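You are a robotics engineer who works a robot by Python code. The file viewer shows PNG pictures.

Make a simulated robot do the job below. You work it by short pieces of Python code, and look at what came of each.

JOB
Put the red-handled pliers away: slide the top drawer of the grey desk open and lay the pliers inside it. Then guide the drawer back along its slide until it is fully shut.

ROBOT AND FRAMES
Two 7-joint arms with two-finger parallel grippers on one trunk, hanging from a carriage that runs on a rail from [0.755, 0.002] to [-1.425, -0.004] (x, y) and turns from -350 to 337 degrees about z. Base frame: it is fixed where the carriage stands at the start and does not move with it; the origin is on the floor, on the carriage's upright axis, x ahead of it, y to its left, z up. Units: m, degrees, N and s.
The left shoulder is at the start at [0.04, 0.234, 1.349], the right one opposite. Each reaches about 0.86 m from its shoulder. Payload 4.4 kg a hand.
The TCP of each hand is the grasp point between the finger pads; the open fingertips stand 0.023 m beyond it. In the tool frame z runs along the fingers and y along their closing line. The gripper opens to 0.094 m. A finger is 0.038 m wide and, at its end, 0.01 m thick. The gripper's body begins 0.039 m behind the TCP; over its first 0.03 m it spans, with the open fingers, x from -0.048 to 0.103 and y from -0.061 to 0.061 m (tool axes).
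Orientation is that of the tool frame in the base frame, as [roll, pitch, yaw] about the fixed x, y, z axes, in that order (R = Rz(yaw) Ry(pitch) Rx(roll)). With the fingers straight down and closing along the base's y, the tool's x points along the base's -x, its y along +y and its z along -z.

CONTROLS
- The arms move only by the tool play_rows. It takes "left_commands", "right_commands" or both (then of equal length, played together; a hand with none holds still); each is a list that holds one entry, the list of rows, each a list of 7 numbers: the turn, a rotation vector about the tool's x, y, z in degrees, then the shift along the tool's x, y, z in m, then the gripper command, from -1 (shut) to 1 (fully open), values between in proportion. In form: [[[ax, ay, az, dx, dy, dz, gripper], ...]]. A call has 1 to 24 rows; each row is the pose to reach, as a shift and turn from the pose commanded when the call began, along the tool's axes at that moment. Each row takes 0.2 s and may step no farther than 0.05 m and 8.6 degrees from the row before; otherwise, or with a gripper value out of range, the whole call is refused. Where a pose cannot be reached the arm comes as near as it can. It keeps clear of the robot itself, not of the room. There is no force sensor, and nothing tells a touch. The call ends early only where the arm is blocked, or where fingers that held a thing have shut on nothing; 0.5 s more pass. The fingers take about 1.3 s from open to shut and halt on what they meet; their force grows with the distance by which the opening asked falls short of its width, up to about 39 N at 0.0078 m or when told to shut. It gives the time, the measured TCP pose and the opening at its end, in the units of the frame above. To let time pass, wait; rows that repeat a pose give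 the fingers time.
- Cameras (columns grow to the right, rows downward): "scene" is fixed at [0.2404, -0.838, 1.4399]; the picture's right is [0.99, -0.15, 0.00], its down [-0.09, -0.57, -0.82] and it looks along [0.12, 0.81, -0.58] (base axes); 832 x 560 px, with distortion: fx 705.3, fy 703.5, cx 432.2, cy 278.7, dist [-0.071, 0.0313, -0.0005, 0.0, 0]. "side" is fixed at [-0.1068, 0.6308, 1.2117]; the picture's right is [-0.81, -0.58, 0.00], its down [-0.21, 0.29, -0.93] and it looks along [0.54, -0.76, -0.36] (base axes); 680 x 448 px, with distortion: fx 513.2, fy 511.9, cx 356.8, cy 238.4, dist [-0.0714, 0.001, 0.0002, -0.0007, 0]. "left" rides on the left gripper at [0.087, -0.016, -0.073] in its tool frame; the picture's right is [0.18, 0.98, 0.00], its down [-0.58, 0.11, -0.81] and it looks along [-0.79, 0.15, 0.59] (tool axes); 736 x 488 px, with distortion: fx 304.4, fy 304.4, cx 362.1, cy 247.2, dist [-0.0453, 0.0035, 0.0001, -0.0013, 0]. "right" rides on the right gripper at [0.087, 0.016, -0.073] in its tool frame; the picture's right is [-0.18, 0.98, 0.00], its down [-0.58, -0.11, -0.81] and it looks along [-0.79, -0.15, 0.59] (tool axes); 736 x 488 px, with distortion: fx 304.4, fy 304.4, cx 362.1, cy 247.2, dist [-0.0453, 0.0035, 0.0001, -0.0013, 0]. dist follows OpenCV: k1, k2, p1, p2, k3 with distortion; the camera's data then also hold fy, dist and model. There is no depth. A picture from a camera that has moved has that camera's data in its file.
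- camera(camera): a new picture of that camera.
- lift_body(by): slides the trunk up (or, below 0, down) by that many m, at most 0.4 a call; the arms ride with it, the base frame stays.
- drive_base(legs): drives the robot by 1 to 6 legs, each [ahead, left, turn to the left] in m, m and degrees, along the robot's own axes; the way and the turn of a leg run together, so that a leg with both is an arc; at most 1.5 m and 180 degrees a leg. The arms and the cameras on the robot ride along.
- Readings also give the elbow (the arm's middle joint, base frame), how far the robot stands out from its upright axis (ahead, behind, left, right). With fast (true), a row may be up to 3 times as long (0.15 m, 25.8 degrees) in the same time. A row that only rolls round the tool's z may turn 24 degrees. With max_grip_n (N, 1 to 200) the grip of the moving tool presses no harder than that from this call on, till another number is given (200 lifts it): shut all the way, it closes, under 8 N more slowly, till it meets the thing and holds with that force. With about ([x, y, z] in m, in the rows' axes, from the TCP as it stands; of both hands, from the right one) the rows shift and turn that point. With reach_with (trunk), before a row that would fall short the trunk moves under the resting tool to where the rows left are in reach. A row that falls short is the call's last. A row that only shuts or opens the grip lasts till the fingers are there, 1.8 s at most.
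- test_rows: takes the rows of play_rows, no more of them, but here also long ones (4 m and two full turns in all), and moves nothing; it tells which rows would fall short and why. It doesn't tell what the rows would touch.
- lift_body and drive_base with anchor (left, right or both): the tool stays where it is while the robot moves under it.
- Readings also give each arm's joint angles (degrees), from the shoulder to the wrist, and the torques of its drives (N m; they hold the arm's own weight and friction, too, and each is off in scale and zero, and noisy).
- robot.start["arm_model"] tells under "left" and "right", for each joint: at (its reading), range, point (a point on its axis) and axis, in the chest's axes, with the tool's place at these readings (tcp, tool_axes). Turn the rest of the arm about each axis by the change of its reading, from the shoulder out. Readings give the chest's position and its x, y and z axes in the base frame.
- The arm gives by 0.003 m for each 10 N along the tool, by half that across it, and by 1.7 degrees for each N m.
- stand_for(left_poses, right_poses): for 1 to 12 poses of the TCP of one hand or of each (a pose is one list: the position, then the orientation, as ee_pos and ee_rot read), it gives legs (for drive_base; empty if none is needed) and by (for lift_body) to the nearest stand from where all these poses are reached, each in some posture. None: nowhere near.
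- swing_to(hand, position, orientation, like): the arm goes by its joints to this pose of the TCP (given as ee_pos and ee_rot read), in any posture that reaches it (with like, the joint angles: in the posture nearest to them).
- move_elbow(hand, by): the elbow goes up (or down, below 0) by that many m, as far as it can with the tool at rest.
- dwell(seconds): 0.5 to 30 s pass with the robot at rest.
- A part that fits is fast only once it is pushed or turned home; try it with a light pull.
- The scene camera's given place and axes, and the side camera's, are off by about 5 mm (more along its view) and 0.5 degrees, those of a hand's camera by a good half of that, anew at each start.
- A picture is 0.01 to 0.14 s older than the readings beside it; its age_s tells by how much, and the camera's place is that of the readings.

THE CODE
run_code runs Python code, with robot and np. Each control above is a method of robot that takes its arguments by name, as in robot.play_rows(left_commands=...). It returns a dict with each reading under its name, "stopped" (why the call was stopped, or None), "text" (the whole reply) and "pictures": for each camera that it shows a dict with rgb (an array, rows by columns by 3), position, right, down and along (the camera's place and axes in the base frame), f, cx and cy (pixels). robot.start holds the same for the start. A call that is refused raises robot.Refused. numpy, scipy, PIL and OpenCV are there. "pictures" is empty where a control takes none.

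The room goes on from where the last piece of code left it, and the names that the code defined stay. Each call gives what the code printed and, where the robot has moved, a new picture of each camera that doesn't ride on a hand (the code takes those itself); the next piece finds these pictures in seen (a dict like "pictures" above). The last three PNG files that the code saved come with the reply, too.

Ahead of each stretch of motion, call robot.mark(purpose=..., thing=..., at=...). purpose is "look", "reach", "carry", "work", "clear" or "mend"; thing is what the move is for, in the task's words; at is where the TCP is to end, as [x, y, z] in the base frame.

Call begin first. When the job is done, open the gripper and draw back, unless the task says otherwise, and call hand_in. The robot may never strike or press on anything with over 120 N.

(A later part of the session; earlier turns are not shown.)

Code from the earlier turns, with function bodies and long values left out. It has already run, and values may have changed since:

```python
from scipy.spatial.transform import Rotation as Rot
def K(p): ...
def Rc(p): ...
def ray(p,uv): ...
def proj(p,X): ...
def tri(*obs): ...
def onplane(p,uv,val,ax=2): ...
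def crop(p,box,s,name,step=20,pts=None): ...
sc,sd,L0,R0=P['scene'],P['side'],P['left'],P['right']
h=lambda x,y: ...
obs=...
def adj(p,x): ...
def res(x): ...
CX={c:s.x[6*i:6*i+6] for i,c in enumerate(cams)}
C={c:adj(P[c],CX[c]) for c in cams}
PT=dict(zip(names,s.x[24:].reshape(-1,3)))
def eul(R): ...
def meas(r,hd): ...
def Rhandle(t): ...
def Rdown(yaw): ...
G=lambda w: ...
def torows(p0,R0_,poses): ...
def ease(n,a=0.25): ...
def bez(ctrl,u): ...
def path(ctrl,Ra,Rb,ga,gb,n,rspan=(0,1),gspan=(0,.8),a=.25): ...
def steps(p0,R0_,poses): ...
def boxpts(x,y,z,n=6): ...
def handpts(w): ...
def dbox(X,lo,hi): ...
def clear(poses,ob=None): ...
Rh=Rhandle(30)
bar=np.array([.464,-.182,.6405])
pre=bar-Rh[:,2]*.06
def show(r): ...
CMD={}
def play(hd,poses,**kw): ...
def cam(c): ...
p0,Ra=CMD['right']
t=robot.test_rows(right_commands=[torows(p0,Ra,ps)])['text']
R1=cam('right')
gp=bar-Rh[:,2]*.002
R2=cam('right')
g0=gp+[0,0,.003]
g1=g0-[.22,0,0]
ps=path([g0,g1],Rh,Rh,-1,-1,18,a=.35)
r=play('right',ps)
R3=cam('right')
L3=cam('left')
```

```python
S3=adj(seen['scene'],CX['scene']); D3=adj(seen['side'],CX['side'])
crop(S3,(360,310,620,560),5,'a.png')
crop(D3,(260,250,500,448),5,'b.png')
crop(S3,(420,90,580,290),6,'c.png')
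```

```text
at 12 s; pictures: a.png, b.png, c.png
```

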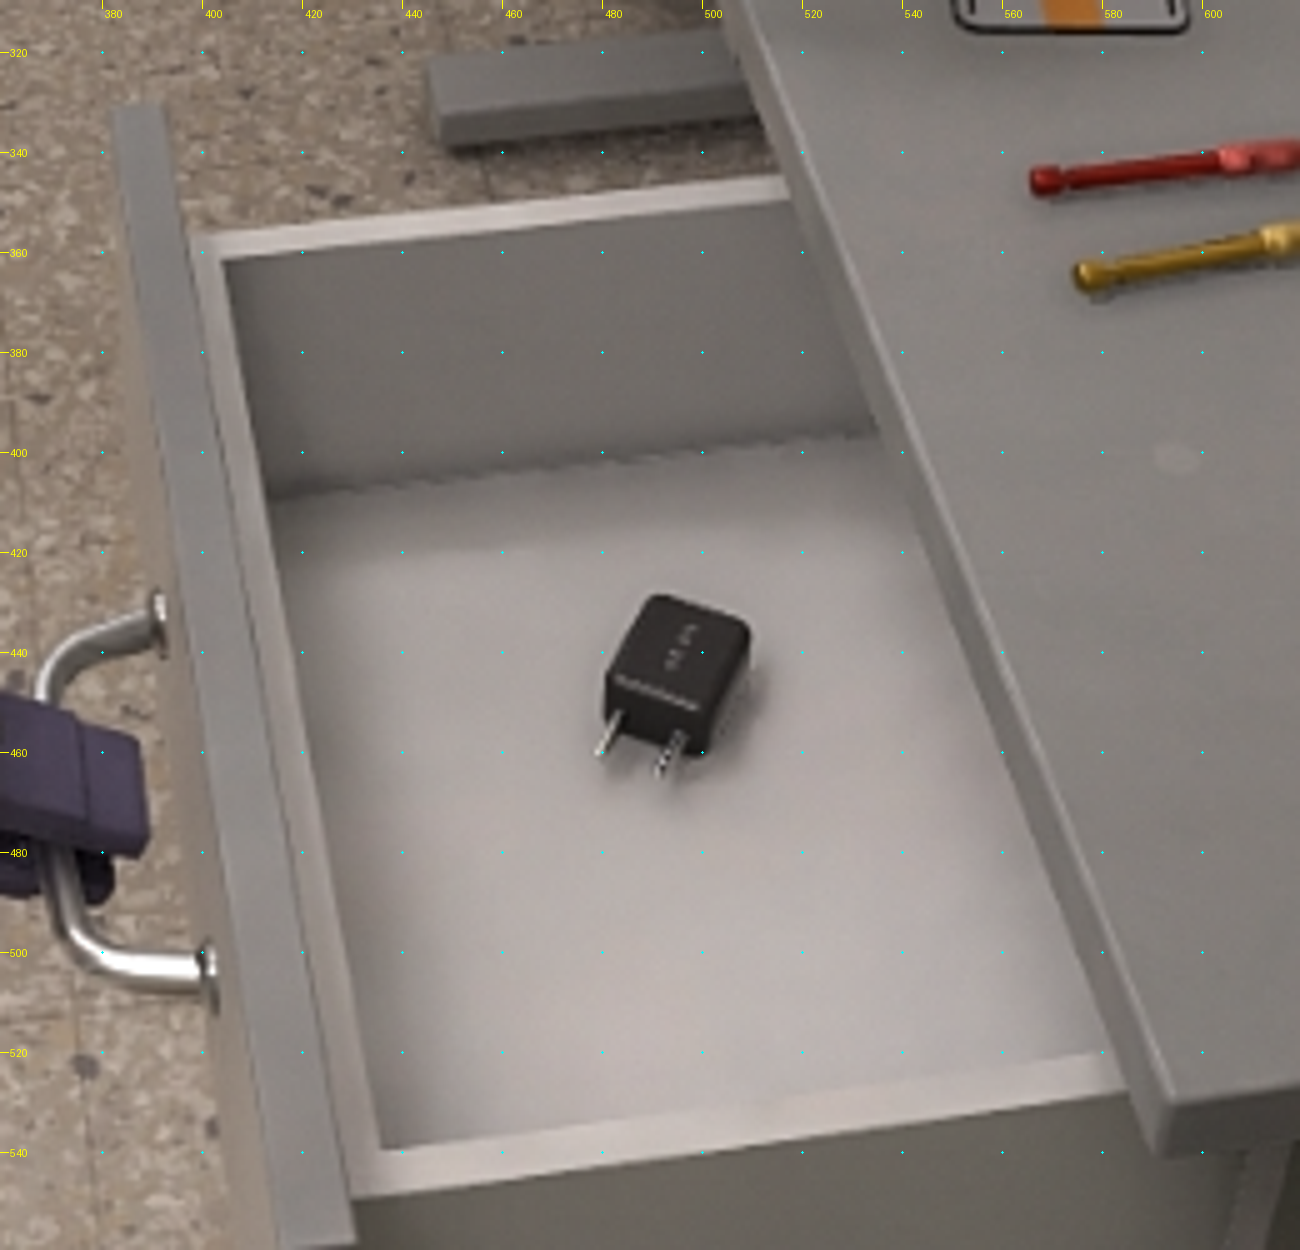

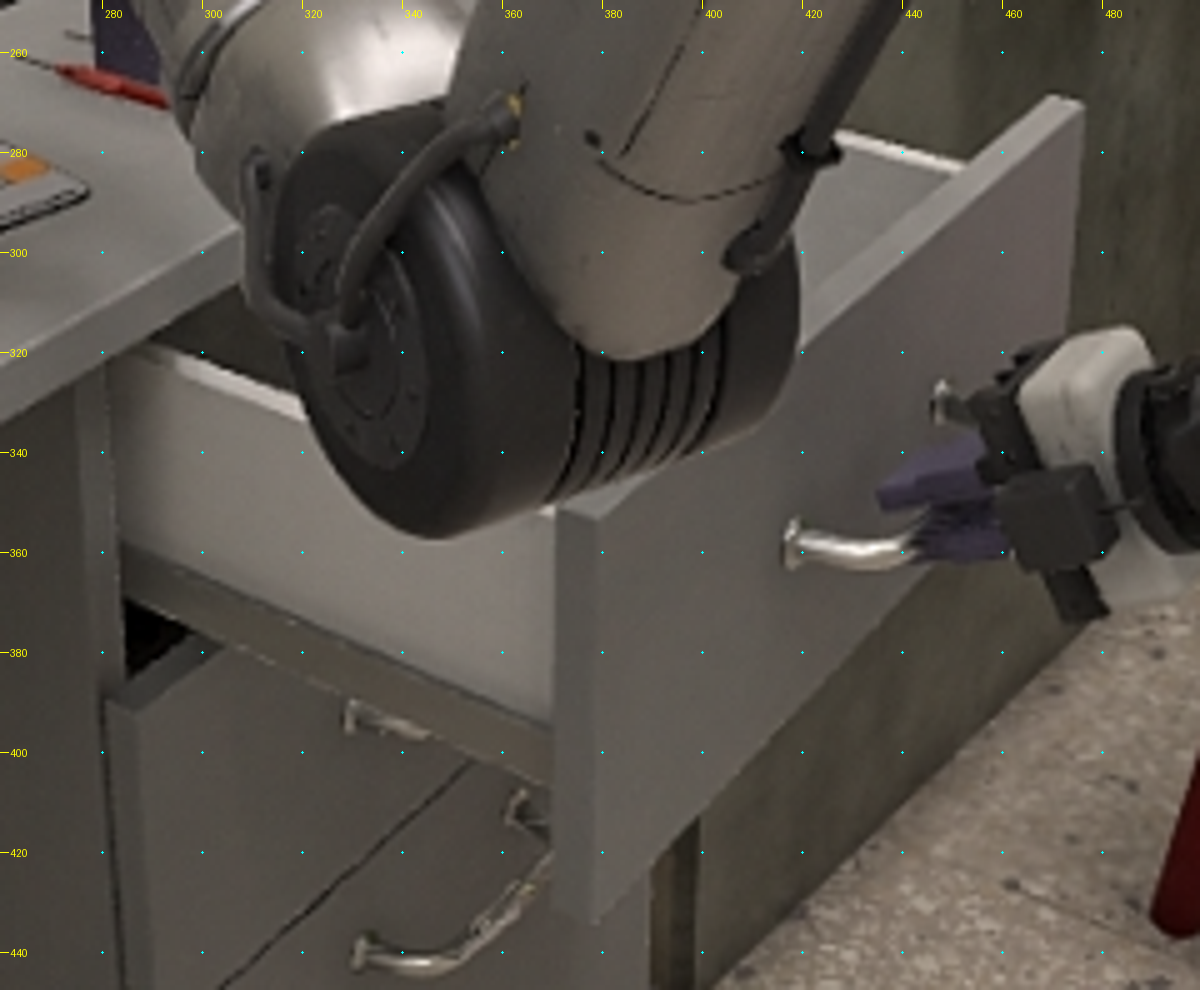

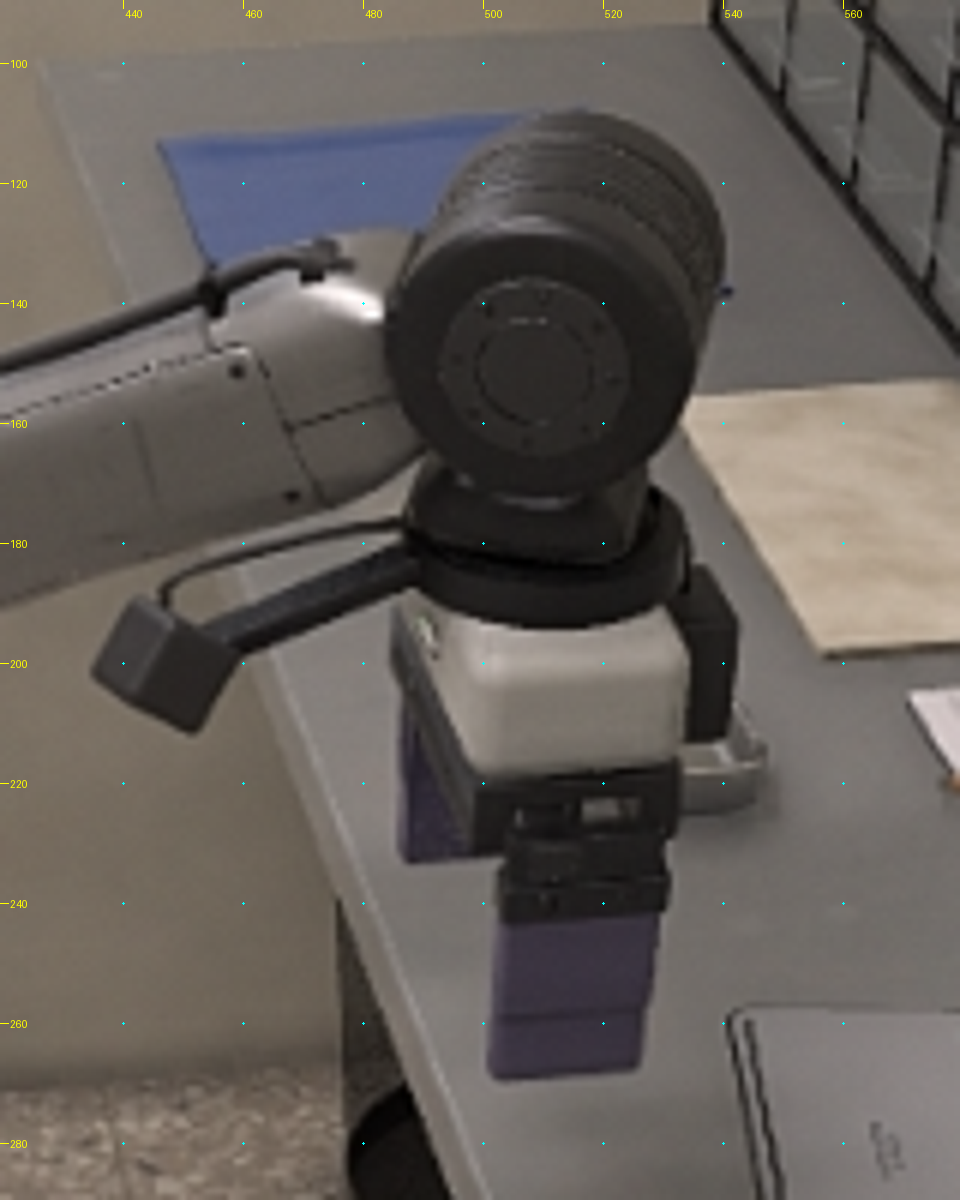

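```python
print('front top outer +y',tri((S3,(382.5,331)),(D3,(379.3,353))))
print('front top inner +y',tri((S3,(392,330.3)),(D3,(371,351))))
print('front top outer -y',tri((S3,(415.5,559)),(D3,(476.3,270.3))))
print('front top inner -y',tri((S3,(430.5,557.5)),(D3,(470,268.5))))
print('feet',tri((S3,(391.5,433)),(D3,(417.5,358.5))),tri((S3,(401.5,504)),(D3,(447.5,329.5))))
xi=.306
for uv in [(398,356.7),(430,549)]: print('box outer corner',onplane(S3,uv,xi,0))
L3a=adj(L3,CX['left'])
for z in [.68,.69,.70,.71]:
    print(z,'scene in/out',onplane(S3,(500,351),z),onplane(S3,(500,346),z),'side in/out',onplane(D3,(310,326),z),onplane(D3,(310,330),z),'left in/out',onplane(L3a,(242,30),z),onplane(L3a,(259.5,30),z))
    print('   corners',onplane(S3,(404.5,361.5),z),onplane(S3,(436,539.5),z),onplane(D3,(440,281),z))
for y in [-.015,-.02,-.025,-.03]: print('floor',onplane(S3,(420,409),y,1),onplane(S3,(530,397),y,1))
print('bottom of rail',onplane(D3,(340,394),0,1),onplane(D3,(340,382),0,1))
for z in [.59,.60]:
  print([onplane(S3,uv,z+.025) for uv in [(491,428),(510,434),(501,452),(481,445)]],[onplane(S3,uv,z+.012) for uv in [(479,460),(491,465)]],onplane(S3,(500,461),z))
```

```text
front top outer +y (array([0.2861, 0.0192, 0.7275]), [0.0017, 0.0017])
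front top inner +y (array([0.3016, 0.0205, 0.7261]), [0.0014, 0.0014])
front top outer -y (array([ 0.2859, -0.3856,  0.7268]), [0.0008, 0.0008])
front top inner -y (array([ 0.3023, -0.3866,  0.7269]), [0.0013, 0.0013])
feet (array([ 0.284 , -0.116 ,  0.6411]), [0.0007, 0.0007]) (array([ 0.2839, -0.2457,  0.6416]), [0.0008, 0.0008])
box outer corner [ 0.306  -0.0334  0.7184]
box outer corner [ 0.306  -0.3657  0.7125]
0.68 scene in/out [ 0.4746 -0.002   0.68  ] [0.4774 0.0101 0.68  ] side in/out [ 0.4888 -0.0414  0.68  ] [ 0.4789 -0.0296  0.68  ] left in/out [ 0.4933 -0.0266  0.68  ] [ 0.4912 -0.014   0.68  ]
   corners [ 0.3185 -0.0035  0.68  ] [ 0.3182 -0.3325  0.68  ] [ 0.3697 -0.3771  0.68  ]
0.69 scene in/out [ 0.4715 -0.013   0.69  ] [ 0.4743 -0.0011  0.69  ] side in/out [ 0.4776 -0.0287  0.69  ] [ 0.4678 -0.0172  0.69  ] left in/out [ 0.4896 -0.0238  0.69  ] [ 0.4876 -0.0117  0.69  ]
   corners [ 0.3175 -0.0145  0.69  ] [ 0.3172 -0.3392  0.69  ] [ 0.3607 -0.3581  0.69  ]
0.7 scene in/out [ 0.4684 -0.0241  0.7   ] [ 0.4711 -0.0123  0.7   ] side in/out [ 0.4663 -0.0161  0.7   ] [ 0.4568 -0.0047  0.7   ] left in/out [ 0.4859 -0.021   0.7   ] [ 0.4839 -0.0094  0.7   ]
   corners [ 0.3164 -0.0255  0.7   ] [ 0.3161 -0.3459  0.7   ] [ 0.3517 -0.3391  0.7   ]
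0.71 scene in/out [ 0.4653 -0.0351  0.71  ] [ 0.468  -0.0235  0.71  ] side in/out [ 0.4551 -0.0034  0.71  ] [0.4457 0.0077 0.71  ] left in/out [ 0.4821 -0.0182  0.71  ] [ 0.4803 -0.0071  0.71  ]
   corners [ 0.3154 -0.0365  0.71  ] [ 0.3151 -0.3525  0.71  ] [ 0.3427 -0.3201  0.71  ]
floor [ 0.3406 -0.015   0.5805] [ 0.5296 -0.015   0.5795]
floor [ 0.3399 -0.02    0.5857] [ 0.5278 -0.02    0.5847]
floor [ 0.3393 -0.025   0.591 ] [ 0.526 -0.025  0.59 ]
floor [ 0.3387 -0.03    0.5962] [ 0.5243 -0.03    0.5952]
bottom of rail [0.3841 0.     0.5861] [0.3834 0.     0.6143]
[array([ 0.4401, -0.1053,  0.615 ]), array([ 0.4664, -0.122 ,  0.615 ]), array([ 0.4446, -0.1549,  0.615 ]), array([ 0.4177, -0.1368,  0.615 ])] [array([ 0.4115, -0.1542,  0.602 ]), array([ 0.4274, -0.1664,  0.602 ])] [ 0.4453 -0.1513  0.59  ]
[array([ 0.4377, -0.1142,  0.625 ]), array([ 0.4636, -0.1307,  0.625 ]), array([ 0.4421, -0.1632,  0.625 ]), array([ 0.4155, -0.1453,  0.625 ])] [array([ 0.4095, -0.1624,  0.612 ]), array([ 0.4251, -0.1744,  0.612 ])] [ 0.4429 -0.1594  0.6   ]
at 12 s; pictures: none, as the robot has not moved
```

```python
CMD['left']=(np.array([.4866,.0628,.859]),Rdown(180))
def rel(p,R,bx,th):
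    Q=Rot.from_euler('z',-th,degrees=True).as_matrix(); return Q@(np.array(p,float)-[bx,0,0]),Q@R
for bx,th in [(.125,-30),(.11,-35),(.10,-40),(.08,-45)]:
    lp=[(*rel(*CMD['left'],bx*s,th*s),1) for s in [.25,.5,.75,1]]
    lp+=[(*rel(p,Rdown(y),bx,th),1) for p,y in [([.843,.112,.87],108.7),([.843,.112,.78],108.7),([.82,.112,.88],108.7),([.6,.07,.88],100),([.45,-.08,.87],95),([.39,-.24,.82],90),([.39,-.24,.7],90),([.39,-.25,.605],90),([.39,-.24,.86],90),([.42,-.05,.88],90)]]
    rp=[(*rel(*CMD['right'],bx*s,th*s),-1) for s in [.25,.5,.75,1]]+[(*rel(p,Rh,bx,th),-1) for p in [g0-[.11,0,0],g0+[.01,0,0],pre-[.05,0,0]]]
    print(bx,th,robot.test_rows(left_commands=[torows(*CMD['left'],lp)])['text'],'|',robot.test_rows(right_commands=[torows(*CMD['right'],rp)])['text'])
print(robot.stand_for(right_poses=[list(g0)+eul(Rh),list(g1)+eul(Rh)],left_poses=[[.843,.112,.78,180,0,108.7],[.843,.112,.88,180,0,108.7],[.39,-.245,.61,180,0,90]])['text'])
# half width of the gripper's rail, from the hand picture
pl,Rl=meas(r,'left')
for uv in [h(380,552),h(1133,617)]:
    o,d=ray(L3,uv); o=Rl.T@(o-pl); d=Rl.T@d; print(o+d*(-.039-o[2])/d[2])
```

```text
0.125 -30 every row is in reach | every row is in reach
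0.11 -35 every row is in reach | every row is in reach
0.1 -40 every row is in reach | every row is in reach
0.08 -45 every row is in reach | every row is in reach
legs: [[0.2224, 0.0006, 0.0], [0.0, 0.0, -15.0]]
by: -0.2
[ 0.02469254 -0.04409802 -0.039     ]
[ 0.02514184  0.05048346 -0.039     ]
at 12 s; pictures: scene, side
```

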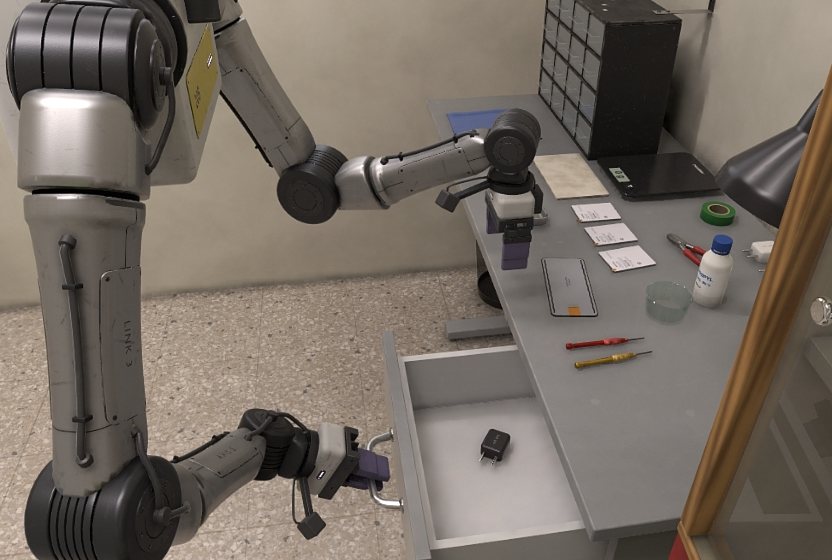

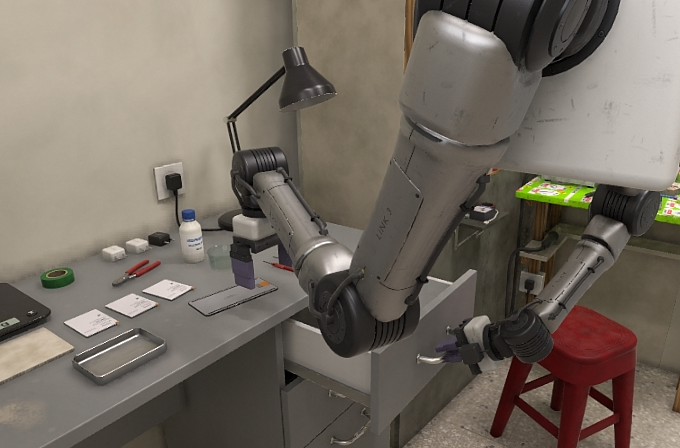

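```python
robot.mark(purpose='reach',thing='red-handled pliers',at=[.843,.112,.781])
r=robot.drive_base(legs=[[.108,.034,-35]],anchor='both'); show(r); print(r['text'][:400])
```

```text
stopped None
time_s 17.2
left_ee_pos [0.4859, 0.062, 0.8587]
left_ee_rot [-179.9, 0.1, 179.8]
left_opening 0.094
left_joint angles [-13.0, 29.4, -11.4, 135.5, 27.3, -112.6, 65.4]
left_joint torques [3.0, 4.85, 1.9, 7.94, 0.09, -0.06, -0.15]
left_elbow [0.3435, 0.3432, 0.9209]
right_ee_pos [0.2429, -0.1832, 0.6443]
right_ee_rot [-119.7, 0.5, -90.2]
right_opening 0.0115
right_joint angles [0.9, 33.4, -82.1, 91.9, -73.7, -38.6, 13.9]
right_joint torques [0.4, 3.19, -0.12, 7.75, -0.25, 0.22, -0.23]
right_elbow [-0.0868, -0.3682, 0.919]
robot x, y, heading [0.1104, 0.0023, -35.2]
chest position [0.1114, 0.0009, 1.2486]
time_s: 17.2
left_ee_pos: [0.4859, 0.062, 0.8587]
left_ee_rot: [-179.9, 0.1, 179.8]
left_opening: 0.094
left_joint angles: [-13.0, 29.4, -11.4, 135.5, 27.3, -112.6, 65.4]
left_joint torques: [3.0, 4.85, 1.9, 7.94, 0.09, -0.06, -0.15]
left_elbow: [0.3435, 0.3432, 0.9209]
right_ee_pos: [0.2429, -0.1832, 0.6443]
right_ee_rot: [-119.7, 0.5, -90.2]
right_opening: 0.0115
right_joint angles: [0.9, 33.4,
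at 17 s; pictures: scene, side
```

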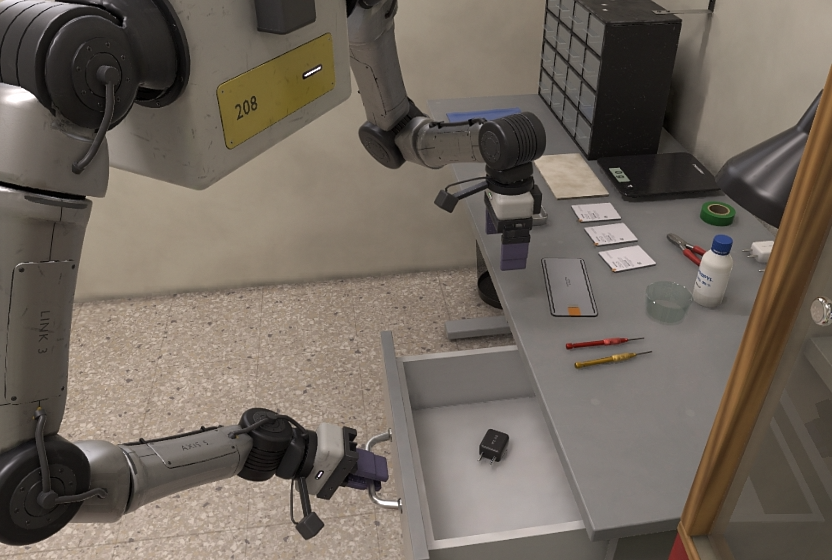

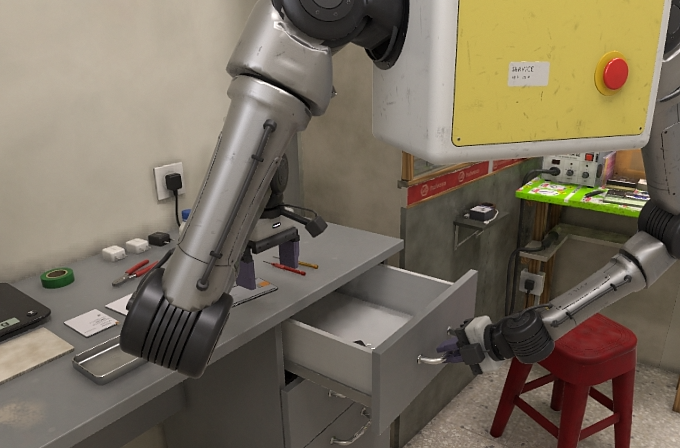

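```python
S4=adj(seen['scene'],CX['scene']); D4=adj(seen['side'],CX['side'])
CMD['left']=meas(r,'left'); CMD['right']=(np.array([.2423,-.1825,.6443]),Rh)
p0,Ra=CMD['left']; Rp=Rdown(108.7); hov=np.array([.843,.112,.825])
ps=path([p0,[.66,.11,.875],[.83,.12,.885],hov],Ra,Rp,1,G(.062),14,rspan=(0,.9))
print(steps(p0,Ra,ps),clear(ps))
t=robot.test_rows(left_commands=[torows(p0,Ra,ps)])['text']; print(t); assert 'every row' in t
r=play('left',ps); show(r)
L5=cam('left')
crop(L5,(0,0,736,488),2,'a.png',50,proj(L5,[PT[k] for k in ['pivot','nh0','fh0','nh1','fh1','tip','b1','b2','b4','b5','tape']]))
crop(L5,(280,70,460,270),6,'b.png',20)
crop(D4,(270,250,490,420),6,'c.png',20)
```

```text
(np.float64(0.033046480758536854), np.float64(6.895751608759889)) {'top': np.float64(0.045), 'front': np.float64(0.094), 'cab': np.float64(0.462), 'bottle': np.float64(0.037), 'dish': np.float64(0.07)}
every row is in reach
stopped None
time_s 20.4
left_ee_pos [0.844, 0.1145, 0.8258]
left_ee_rot [-179.8, 0.1, 108.9]
left_opening 0.0636
left_joint angles [33.5, 45.8, -30.3, 64.3, 53.0, -84.5, -35.8]
left_joint torques [16.46, 10.87, 4.86, 5.47, -0.09, -0.05, -0.1]
left_elbow [0.5671, 0.2818, 1.0374]
right_ee_pos [0.2427, -0.1832, 0.6443]
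right_ee_rot [-119.7, 0.6, -90.1]
right_opening 0.0115
right_joint angles [0.9, 33.3, -82.0, 91.9, -73.9, -38.6, 14.2]
right_joint torques [2.46, 3.0, 0.77, 8.72, -0.16, 0.0, -0.21]
right_elbow [-0.0868, -0.3682, 0.919]
robot x, y, heading [0.1105, 0.0024, -35.2]
chest position [0.111, 0.0011, 1.2487]
at 20 s; pictures: scene, side, a.png, b.png, c.png
```

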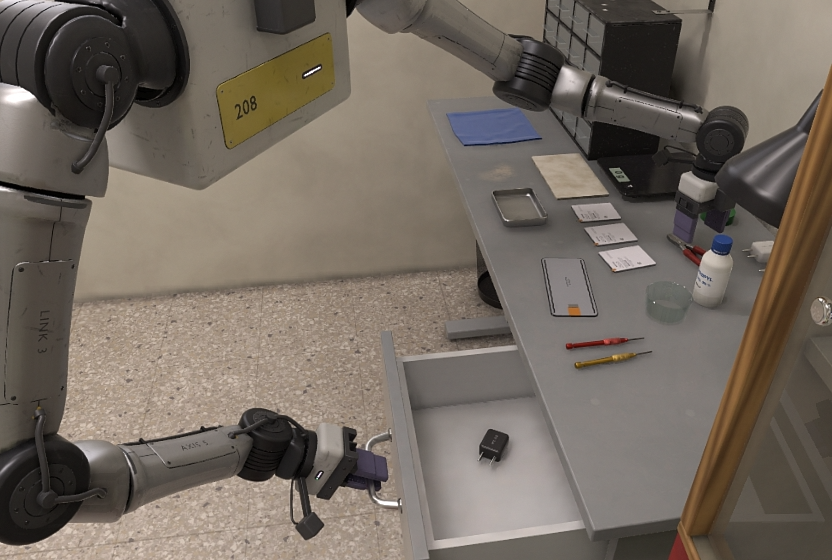

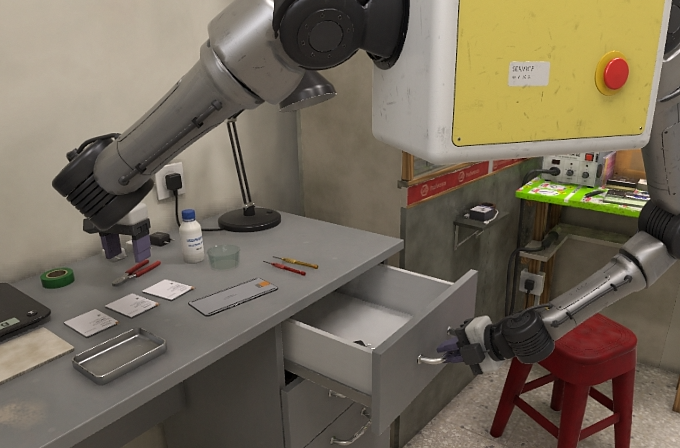

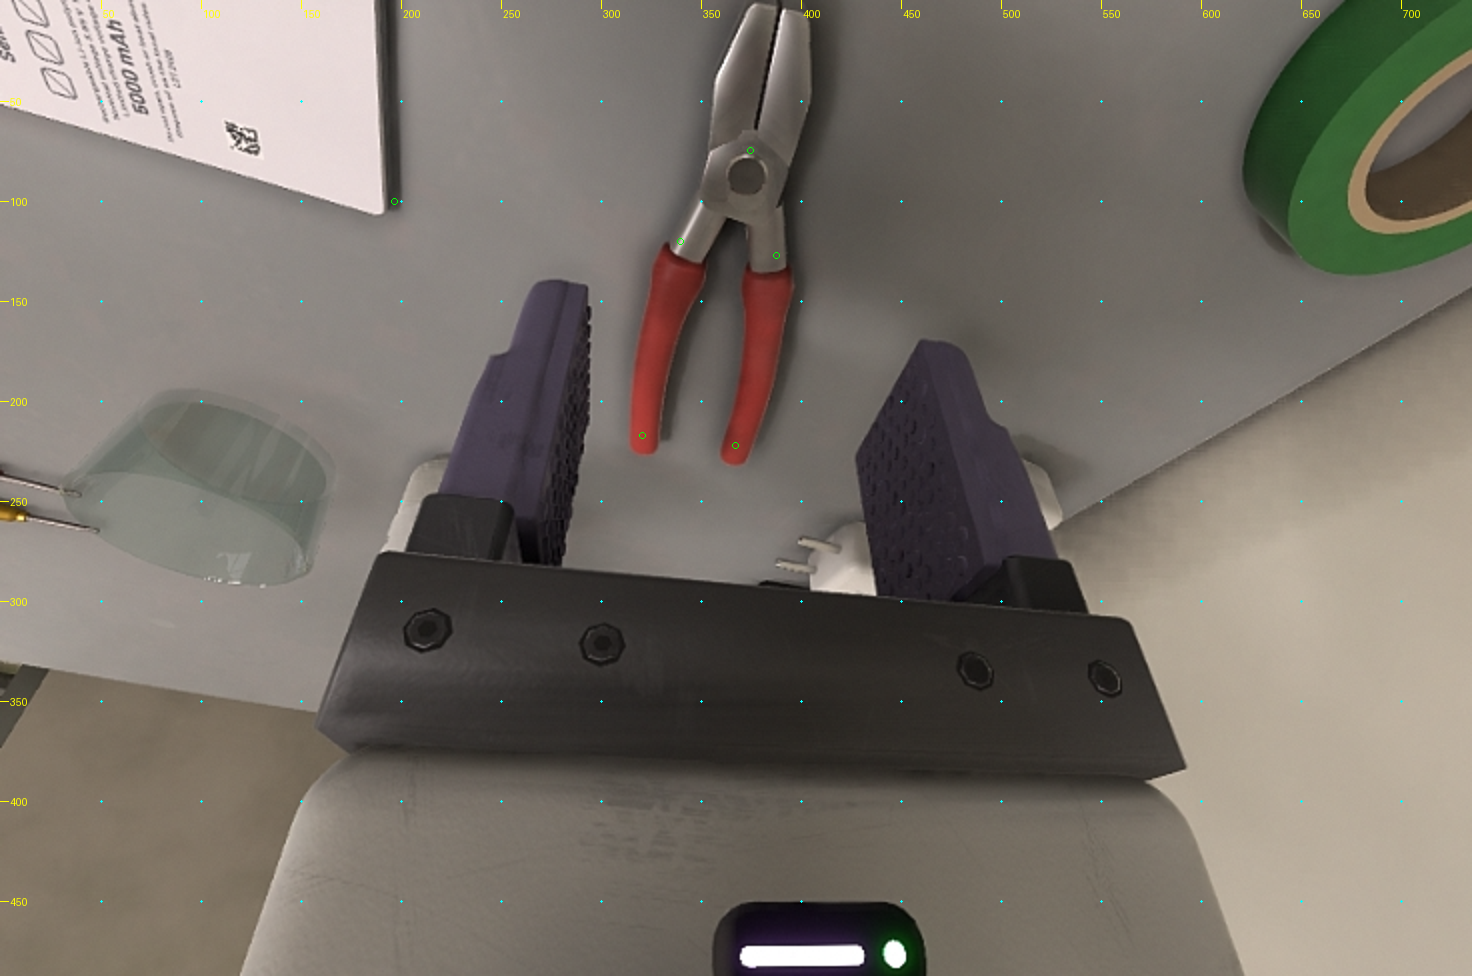

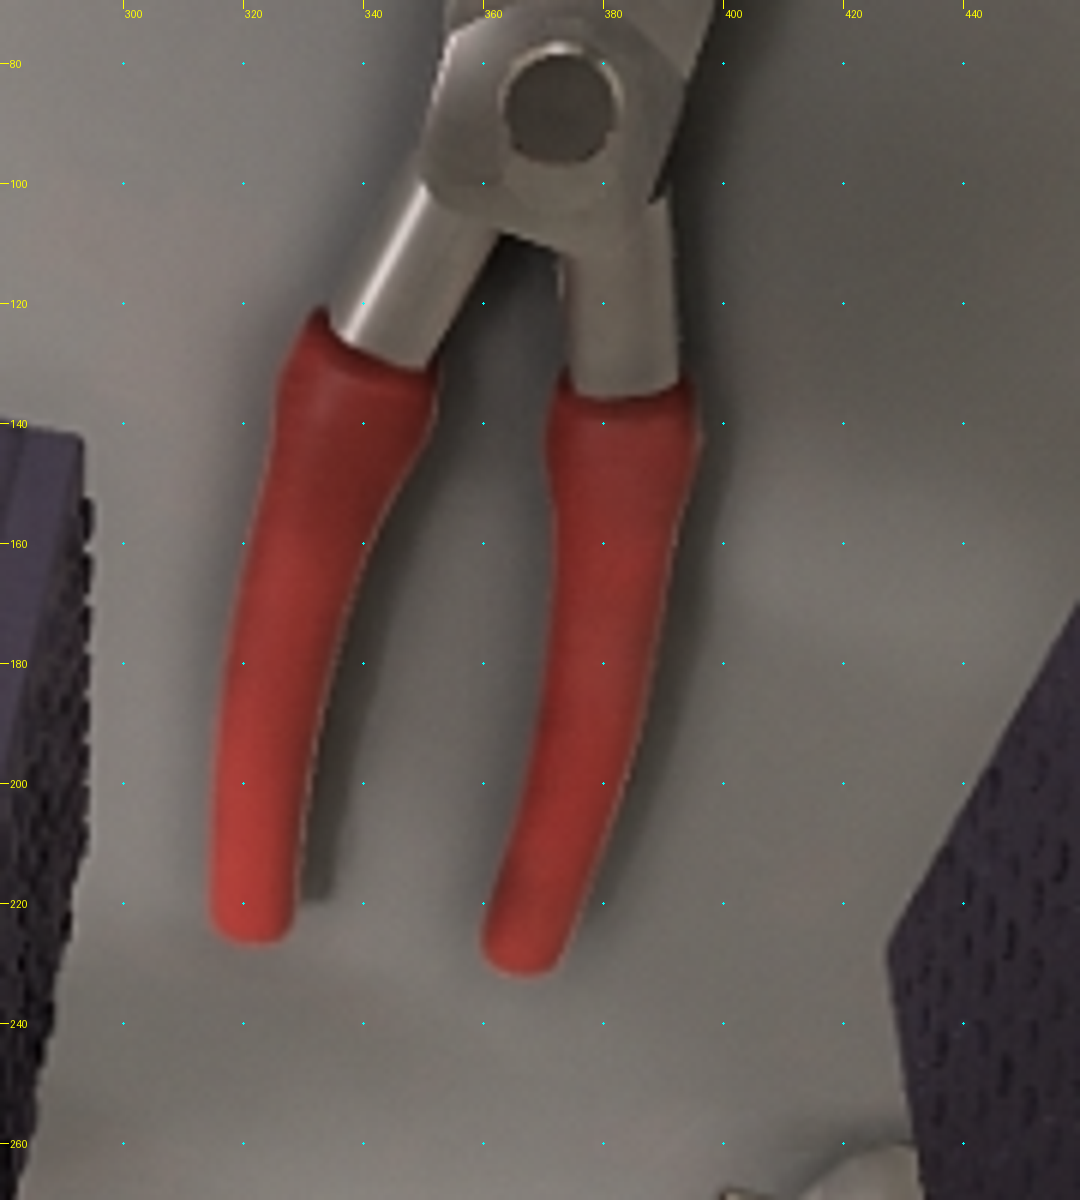

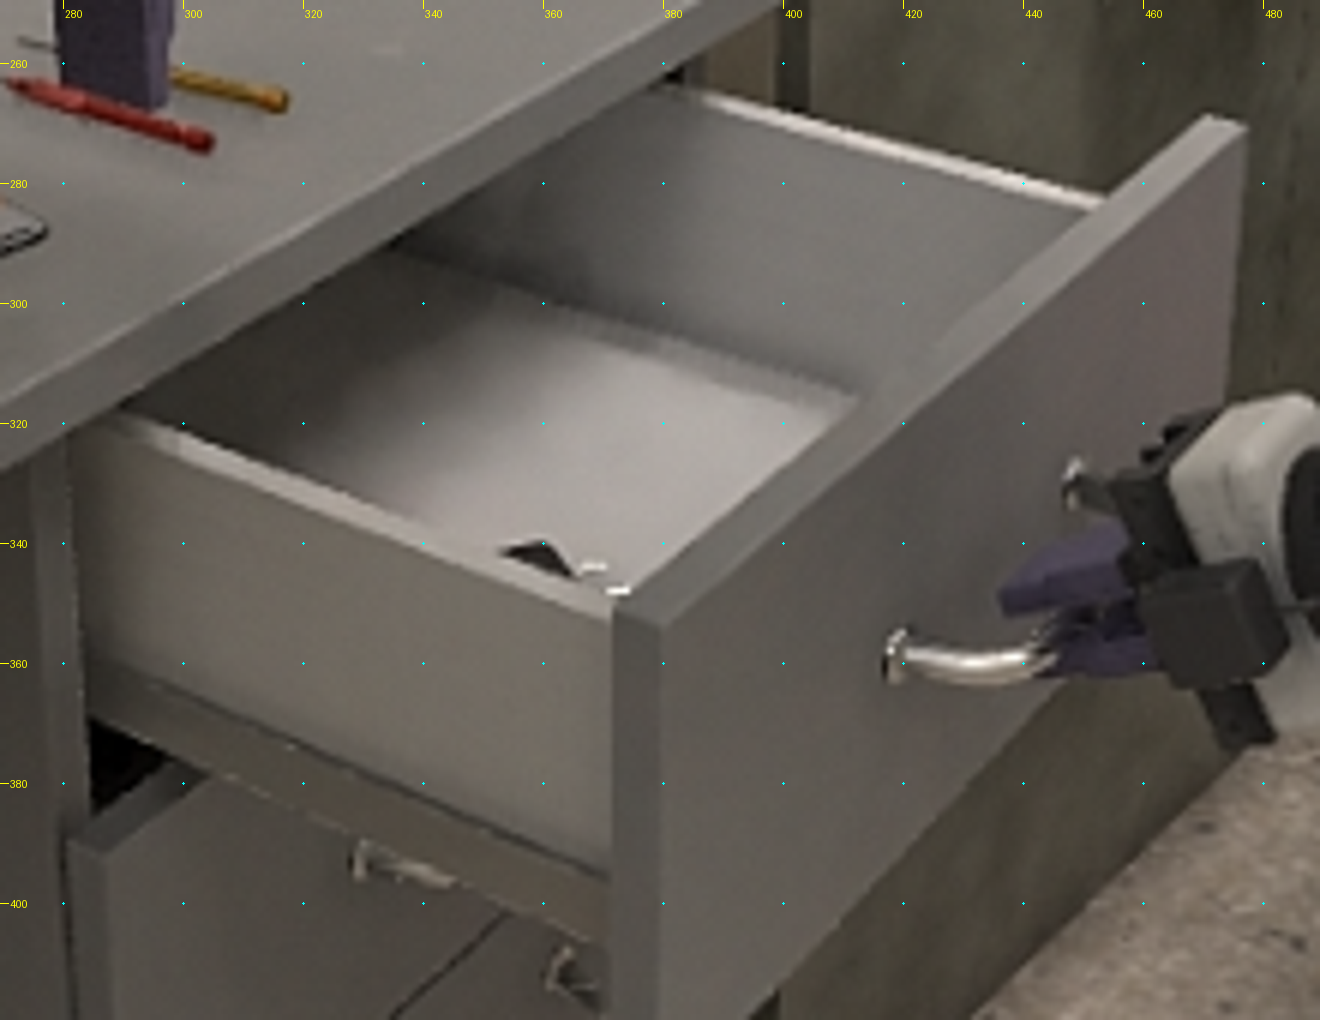

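```python
o5={'pivot':(372.7,87),'nh0':(341,128),'fh0':(383.5,135),'nh1':(321.3,221),'fh1':(366.5,226.5),'tip':(388,3),'b1':(190,106),'yt':(48.5,264.5)}
for k,uv in o5.items(): print(k,tri((L5,uv),(L0,obs[k]['left'])),tri((L5,uv),*[(C[c],u) for c,u in obs[k].items()]),onplane(L5,uv,.763))
pl,Rl=meas(r,'left'); w=r['left_opening']
print('finger corners',proj(L5,[pl+Rl@np.array(v) for v in [(.019,-w/2,.023),(-.019,-w/2,.023),(.019,w/2,.023),(-.019,w/2,.023)]]))
print('outer',[ (Rl.T@(onplane(L5,uv,.763)-pl)).round(4) for uv in [(325.5,137),(396.5,142),(321,160),(390,165),(316,190),(384.5,195),(314,220),(375,226)]])
print('prongs',tri((S4,(477.5,460.3)),(D4,(374,347.7))),tri((S4,(489.5,465.3)),(D4,(370,343.8))))
print('far wall top',onplane(D4,(420,276.7),.695),'floor',[onplane(D4,(390,309.5),y,1) for y in [-.34,-.345,-.35]])
S5=adj(seen['scene'],CX['scene']); D5=adj(seen['side'],CX['side'])
tips=[pl+Rl@np.array([a,b*(w/2+c),.023]) for a in(-.019,.019) for b in (-1,1) for c in (0,.01)]
crop(S5,(650,180,760,280),9,'a.png',20,proj(S5,tips)); crop(D5,(80,210,190,300),9,'b.png',20,proj(D5,tips))
```

```text
pivot (array([0.8329, 0.1416, 0.767 ]), [0.0031, 0.0031]) (array([0.8333, 0.1415, 0.7655]), [0.0035, 0.0006, 0.0009, 0.0012, 0.0016]) [0.8357 0.137  0.763 ]
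nh0 (array([0.8302, 0.1164, 0.7654]), [0.003, 0.003]) (array([0.8302, 0.115 , 0.7641]), [0.0028, 0.0002, 0.0018, 0.0008, 0.0013]) [0.8325 0.1119 0.763 ]
fh0 (array([0.8498, 0.1233, 0.7661]), [0.0027, 0.0027]) (array([0.8516, 0.1227, 0.7644]), [0.0027, 0.0009, 0.0013, 0.0008, 0.0021]) [0.8529 0.1189 0.763 ]
nh1 (array([0.8505, 0.0452, 0.7631]), [0.0018, 0.0018]) (array([0.8515, 0.0434, 0.7613]), [0.0018, 0.0008, 0.0014]) [0.8519 0.0427 0.763 ]
fh1 (array([0.8793, 0.0556, 0.7633]), [0.002, 0.002]) (array([0.8809, 0.0539, 0.7613]), [0.0021, 0.0008, 0.0014]) [0.8813 0.0527 0.763 ]
tip (array([0.8228, 0.1695, 0.7661]), [0.0028, 0.0028]) (array([0.824 , 0.17  , 0.7659]), [0.0031, 0.0014, 0.0026, 0.0006]) [0.8246 0.1664 0.763 ]
b1 (array([0.7647, 0.0902, 0.7627]), [0.0021, 0.0021]) (array([0.7656, 0.0892, 0.7608]), [0.0023, 0.0009, 0.0017, 0.0007]) [0.7654 0.0881 0.763 ]
yt (array([ 0.6672, -0.1238,  0.7617]), [0.0021, 0.0021]) (array([ 0.6669, -0.1255,  0.7612]), [0.0017, 0.0007, 0.0009, 0.0003]) [ 0.6679 -0.1253  0.763 ]
finger corners [[286.83917314 138.52900388]
 [287.71061813 209.98298022]
 [452.81468401 164.56090592]
 [420.58152632 226.20335075]]
outer [array([-0.0052, -0.0186,  0.0629]), array([-0.0013,  0.0176,  0.0627]), array([-0.0199, -0.0197,  0.0629]), array([-0.0163,  0.0181,  0.0628]), array([-0.0426, -0.021 ,  0.0629]), array([-0.0391,  0.0205,  0.0628]), array([-0.0703, -0.0205,  0.063 ]), array([-0.0688,  0.0211,  0.0628])]
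prongs (array([ 0.409 , -0.1529,  0.5997]), [0.0007, 0.0007]) (array([ 0.4258, -0.1632,  0.5976]), [0.0002, 0.0002])
far wall top [ 0.4056 -0.3428  0.695 ] floor [array([ 0.4844, -0.34  ,  0.5839]), array([ 0.4874, -0.345 ,  0.5807]), array([ 0.4905, -0.35  ,  0.5774])]
at 20 s; pictures: a.png, b.png
```

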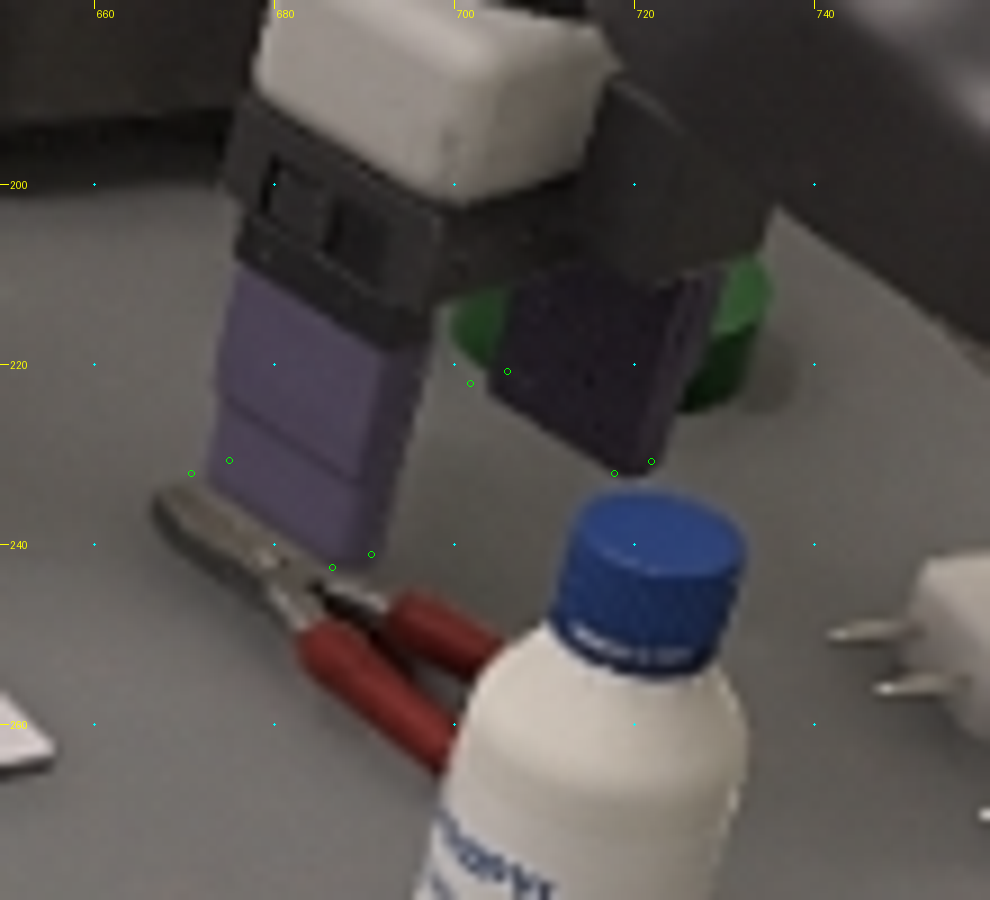

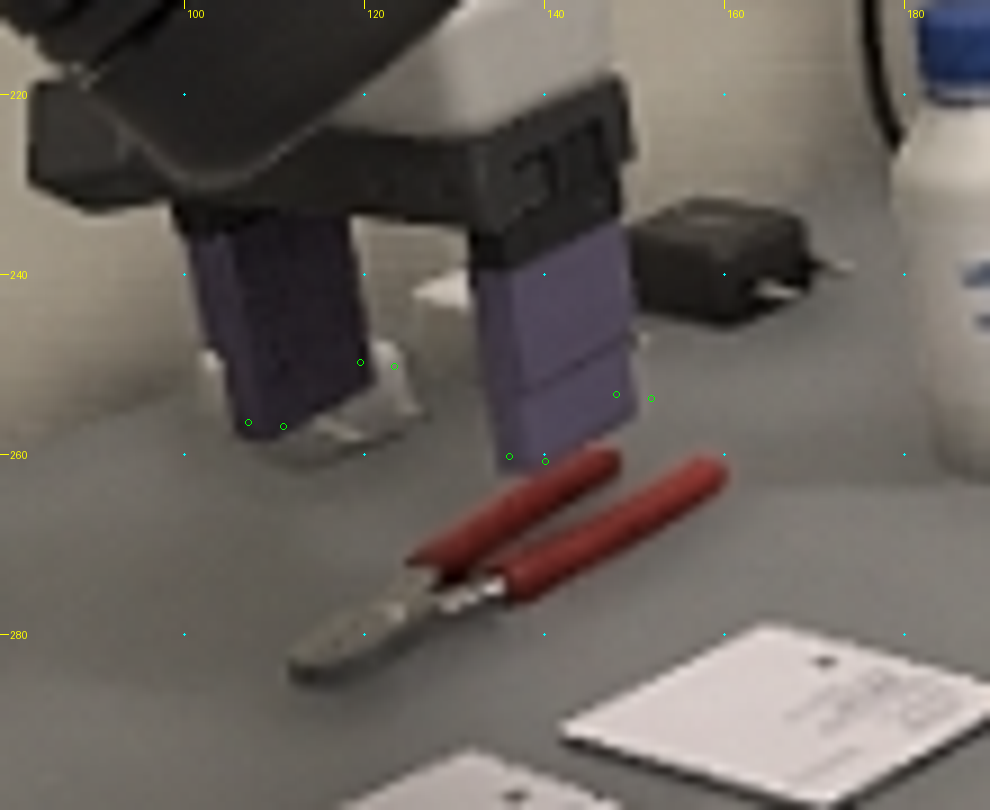

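```python
pk=hov+Rp@np.array([-.007,-.003,.043])
robot.mark(purpose='reach',thing='red-handled pliers',at=list(map(float,pk)))
ps=path([hov,pk+[0,0,.02],pk],Rp,Rp,G(.062),G(.056),5,a=.4)+[(pk,Rp,-1)]
r=play('left',ps,max_grip_n=30); show(r)
L6=cam('left')
crop(L6,(0,0,736,488),2,'a.png',50)
crop(cam('side'),(80,210,190,300),9,'b.png',20)
```

```text
stopped None
time_s 23.0
left_ee_pos [0.8422, 0.1053, 0.7824]
left_ee_rot [-179.9, 0.0, 108.9]
left_opening 0.0388
left_joint angles [33.7, 41.9, -31.6, 57.6, 51.0, -79.7, -37.9]
left_joint torques [17.42, 7.54, 3.27, 5.38, -0.05, 0.37, -0.11]
left_elbow [0.5653, 0.2571, 1.0206]
right_ee_pos [0.2427, -0.1832, 0.6443]
right_ee_rot [-119.6, 0.5, -90.2]
right_opening 0.0115
right_joint angles [0.9, 33.4, -82.0, 91.9, -73.9, -38.6, 14.2]
right_joint torques [2.45, 1.8, 0.56, 8.28, -0.36, 0.18, -0.05]
right_elbow [-0.0877, -0.3688, 0.9191]
robot x, y, heading [0.1105, 0.0024, -35.2]
chest position [0.1112, 0.0014, 1.2487]
at 23 s; pictures: scene, side, a.png, b.png
```

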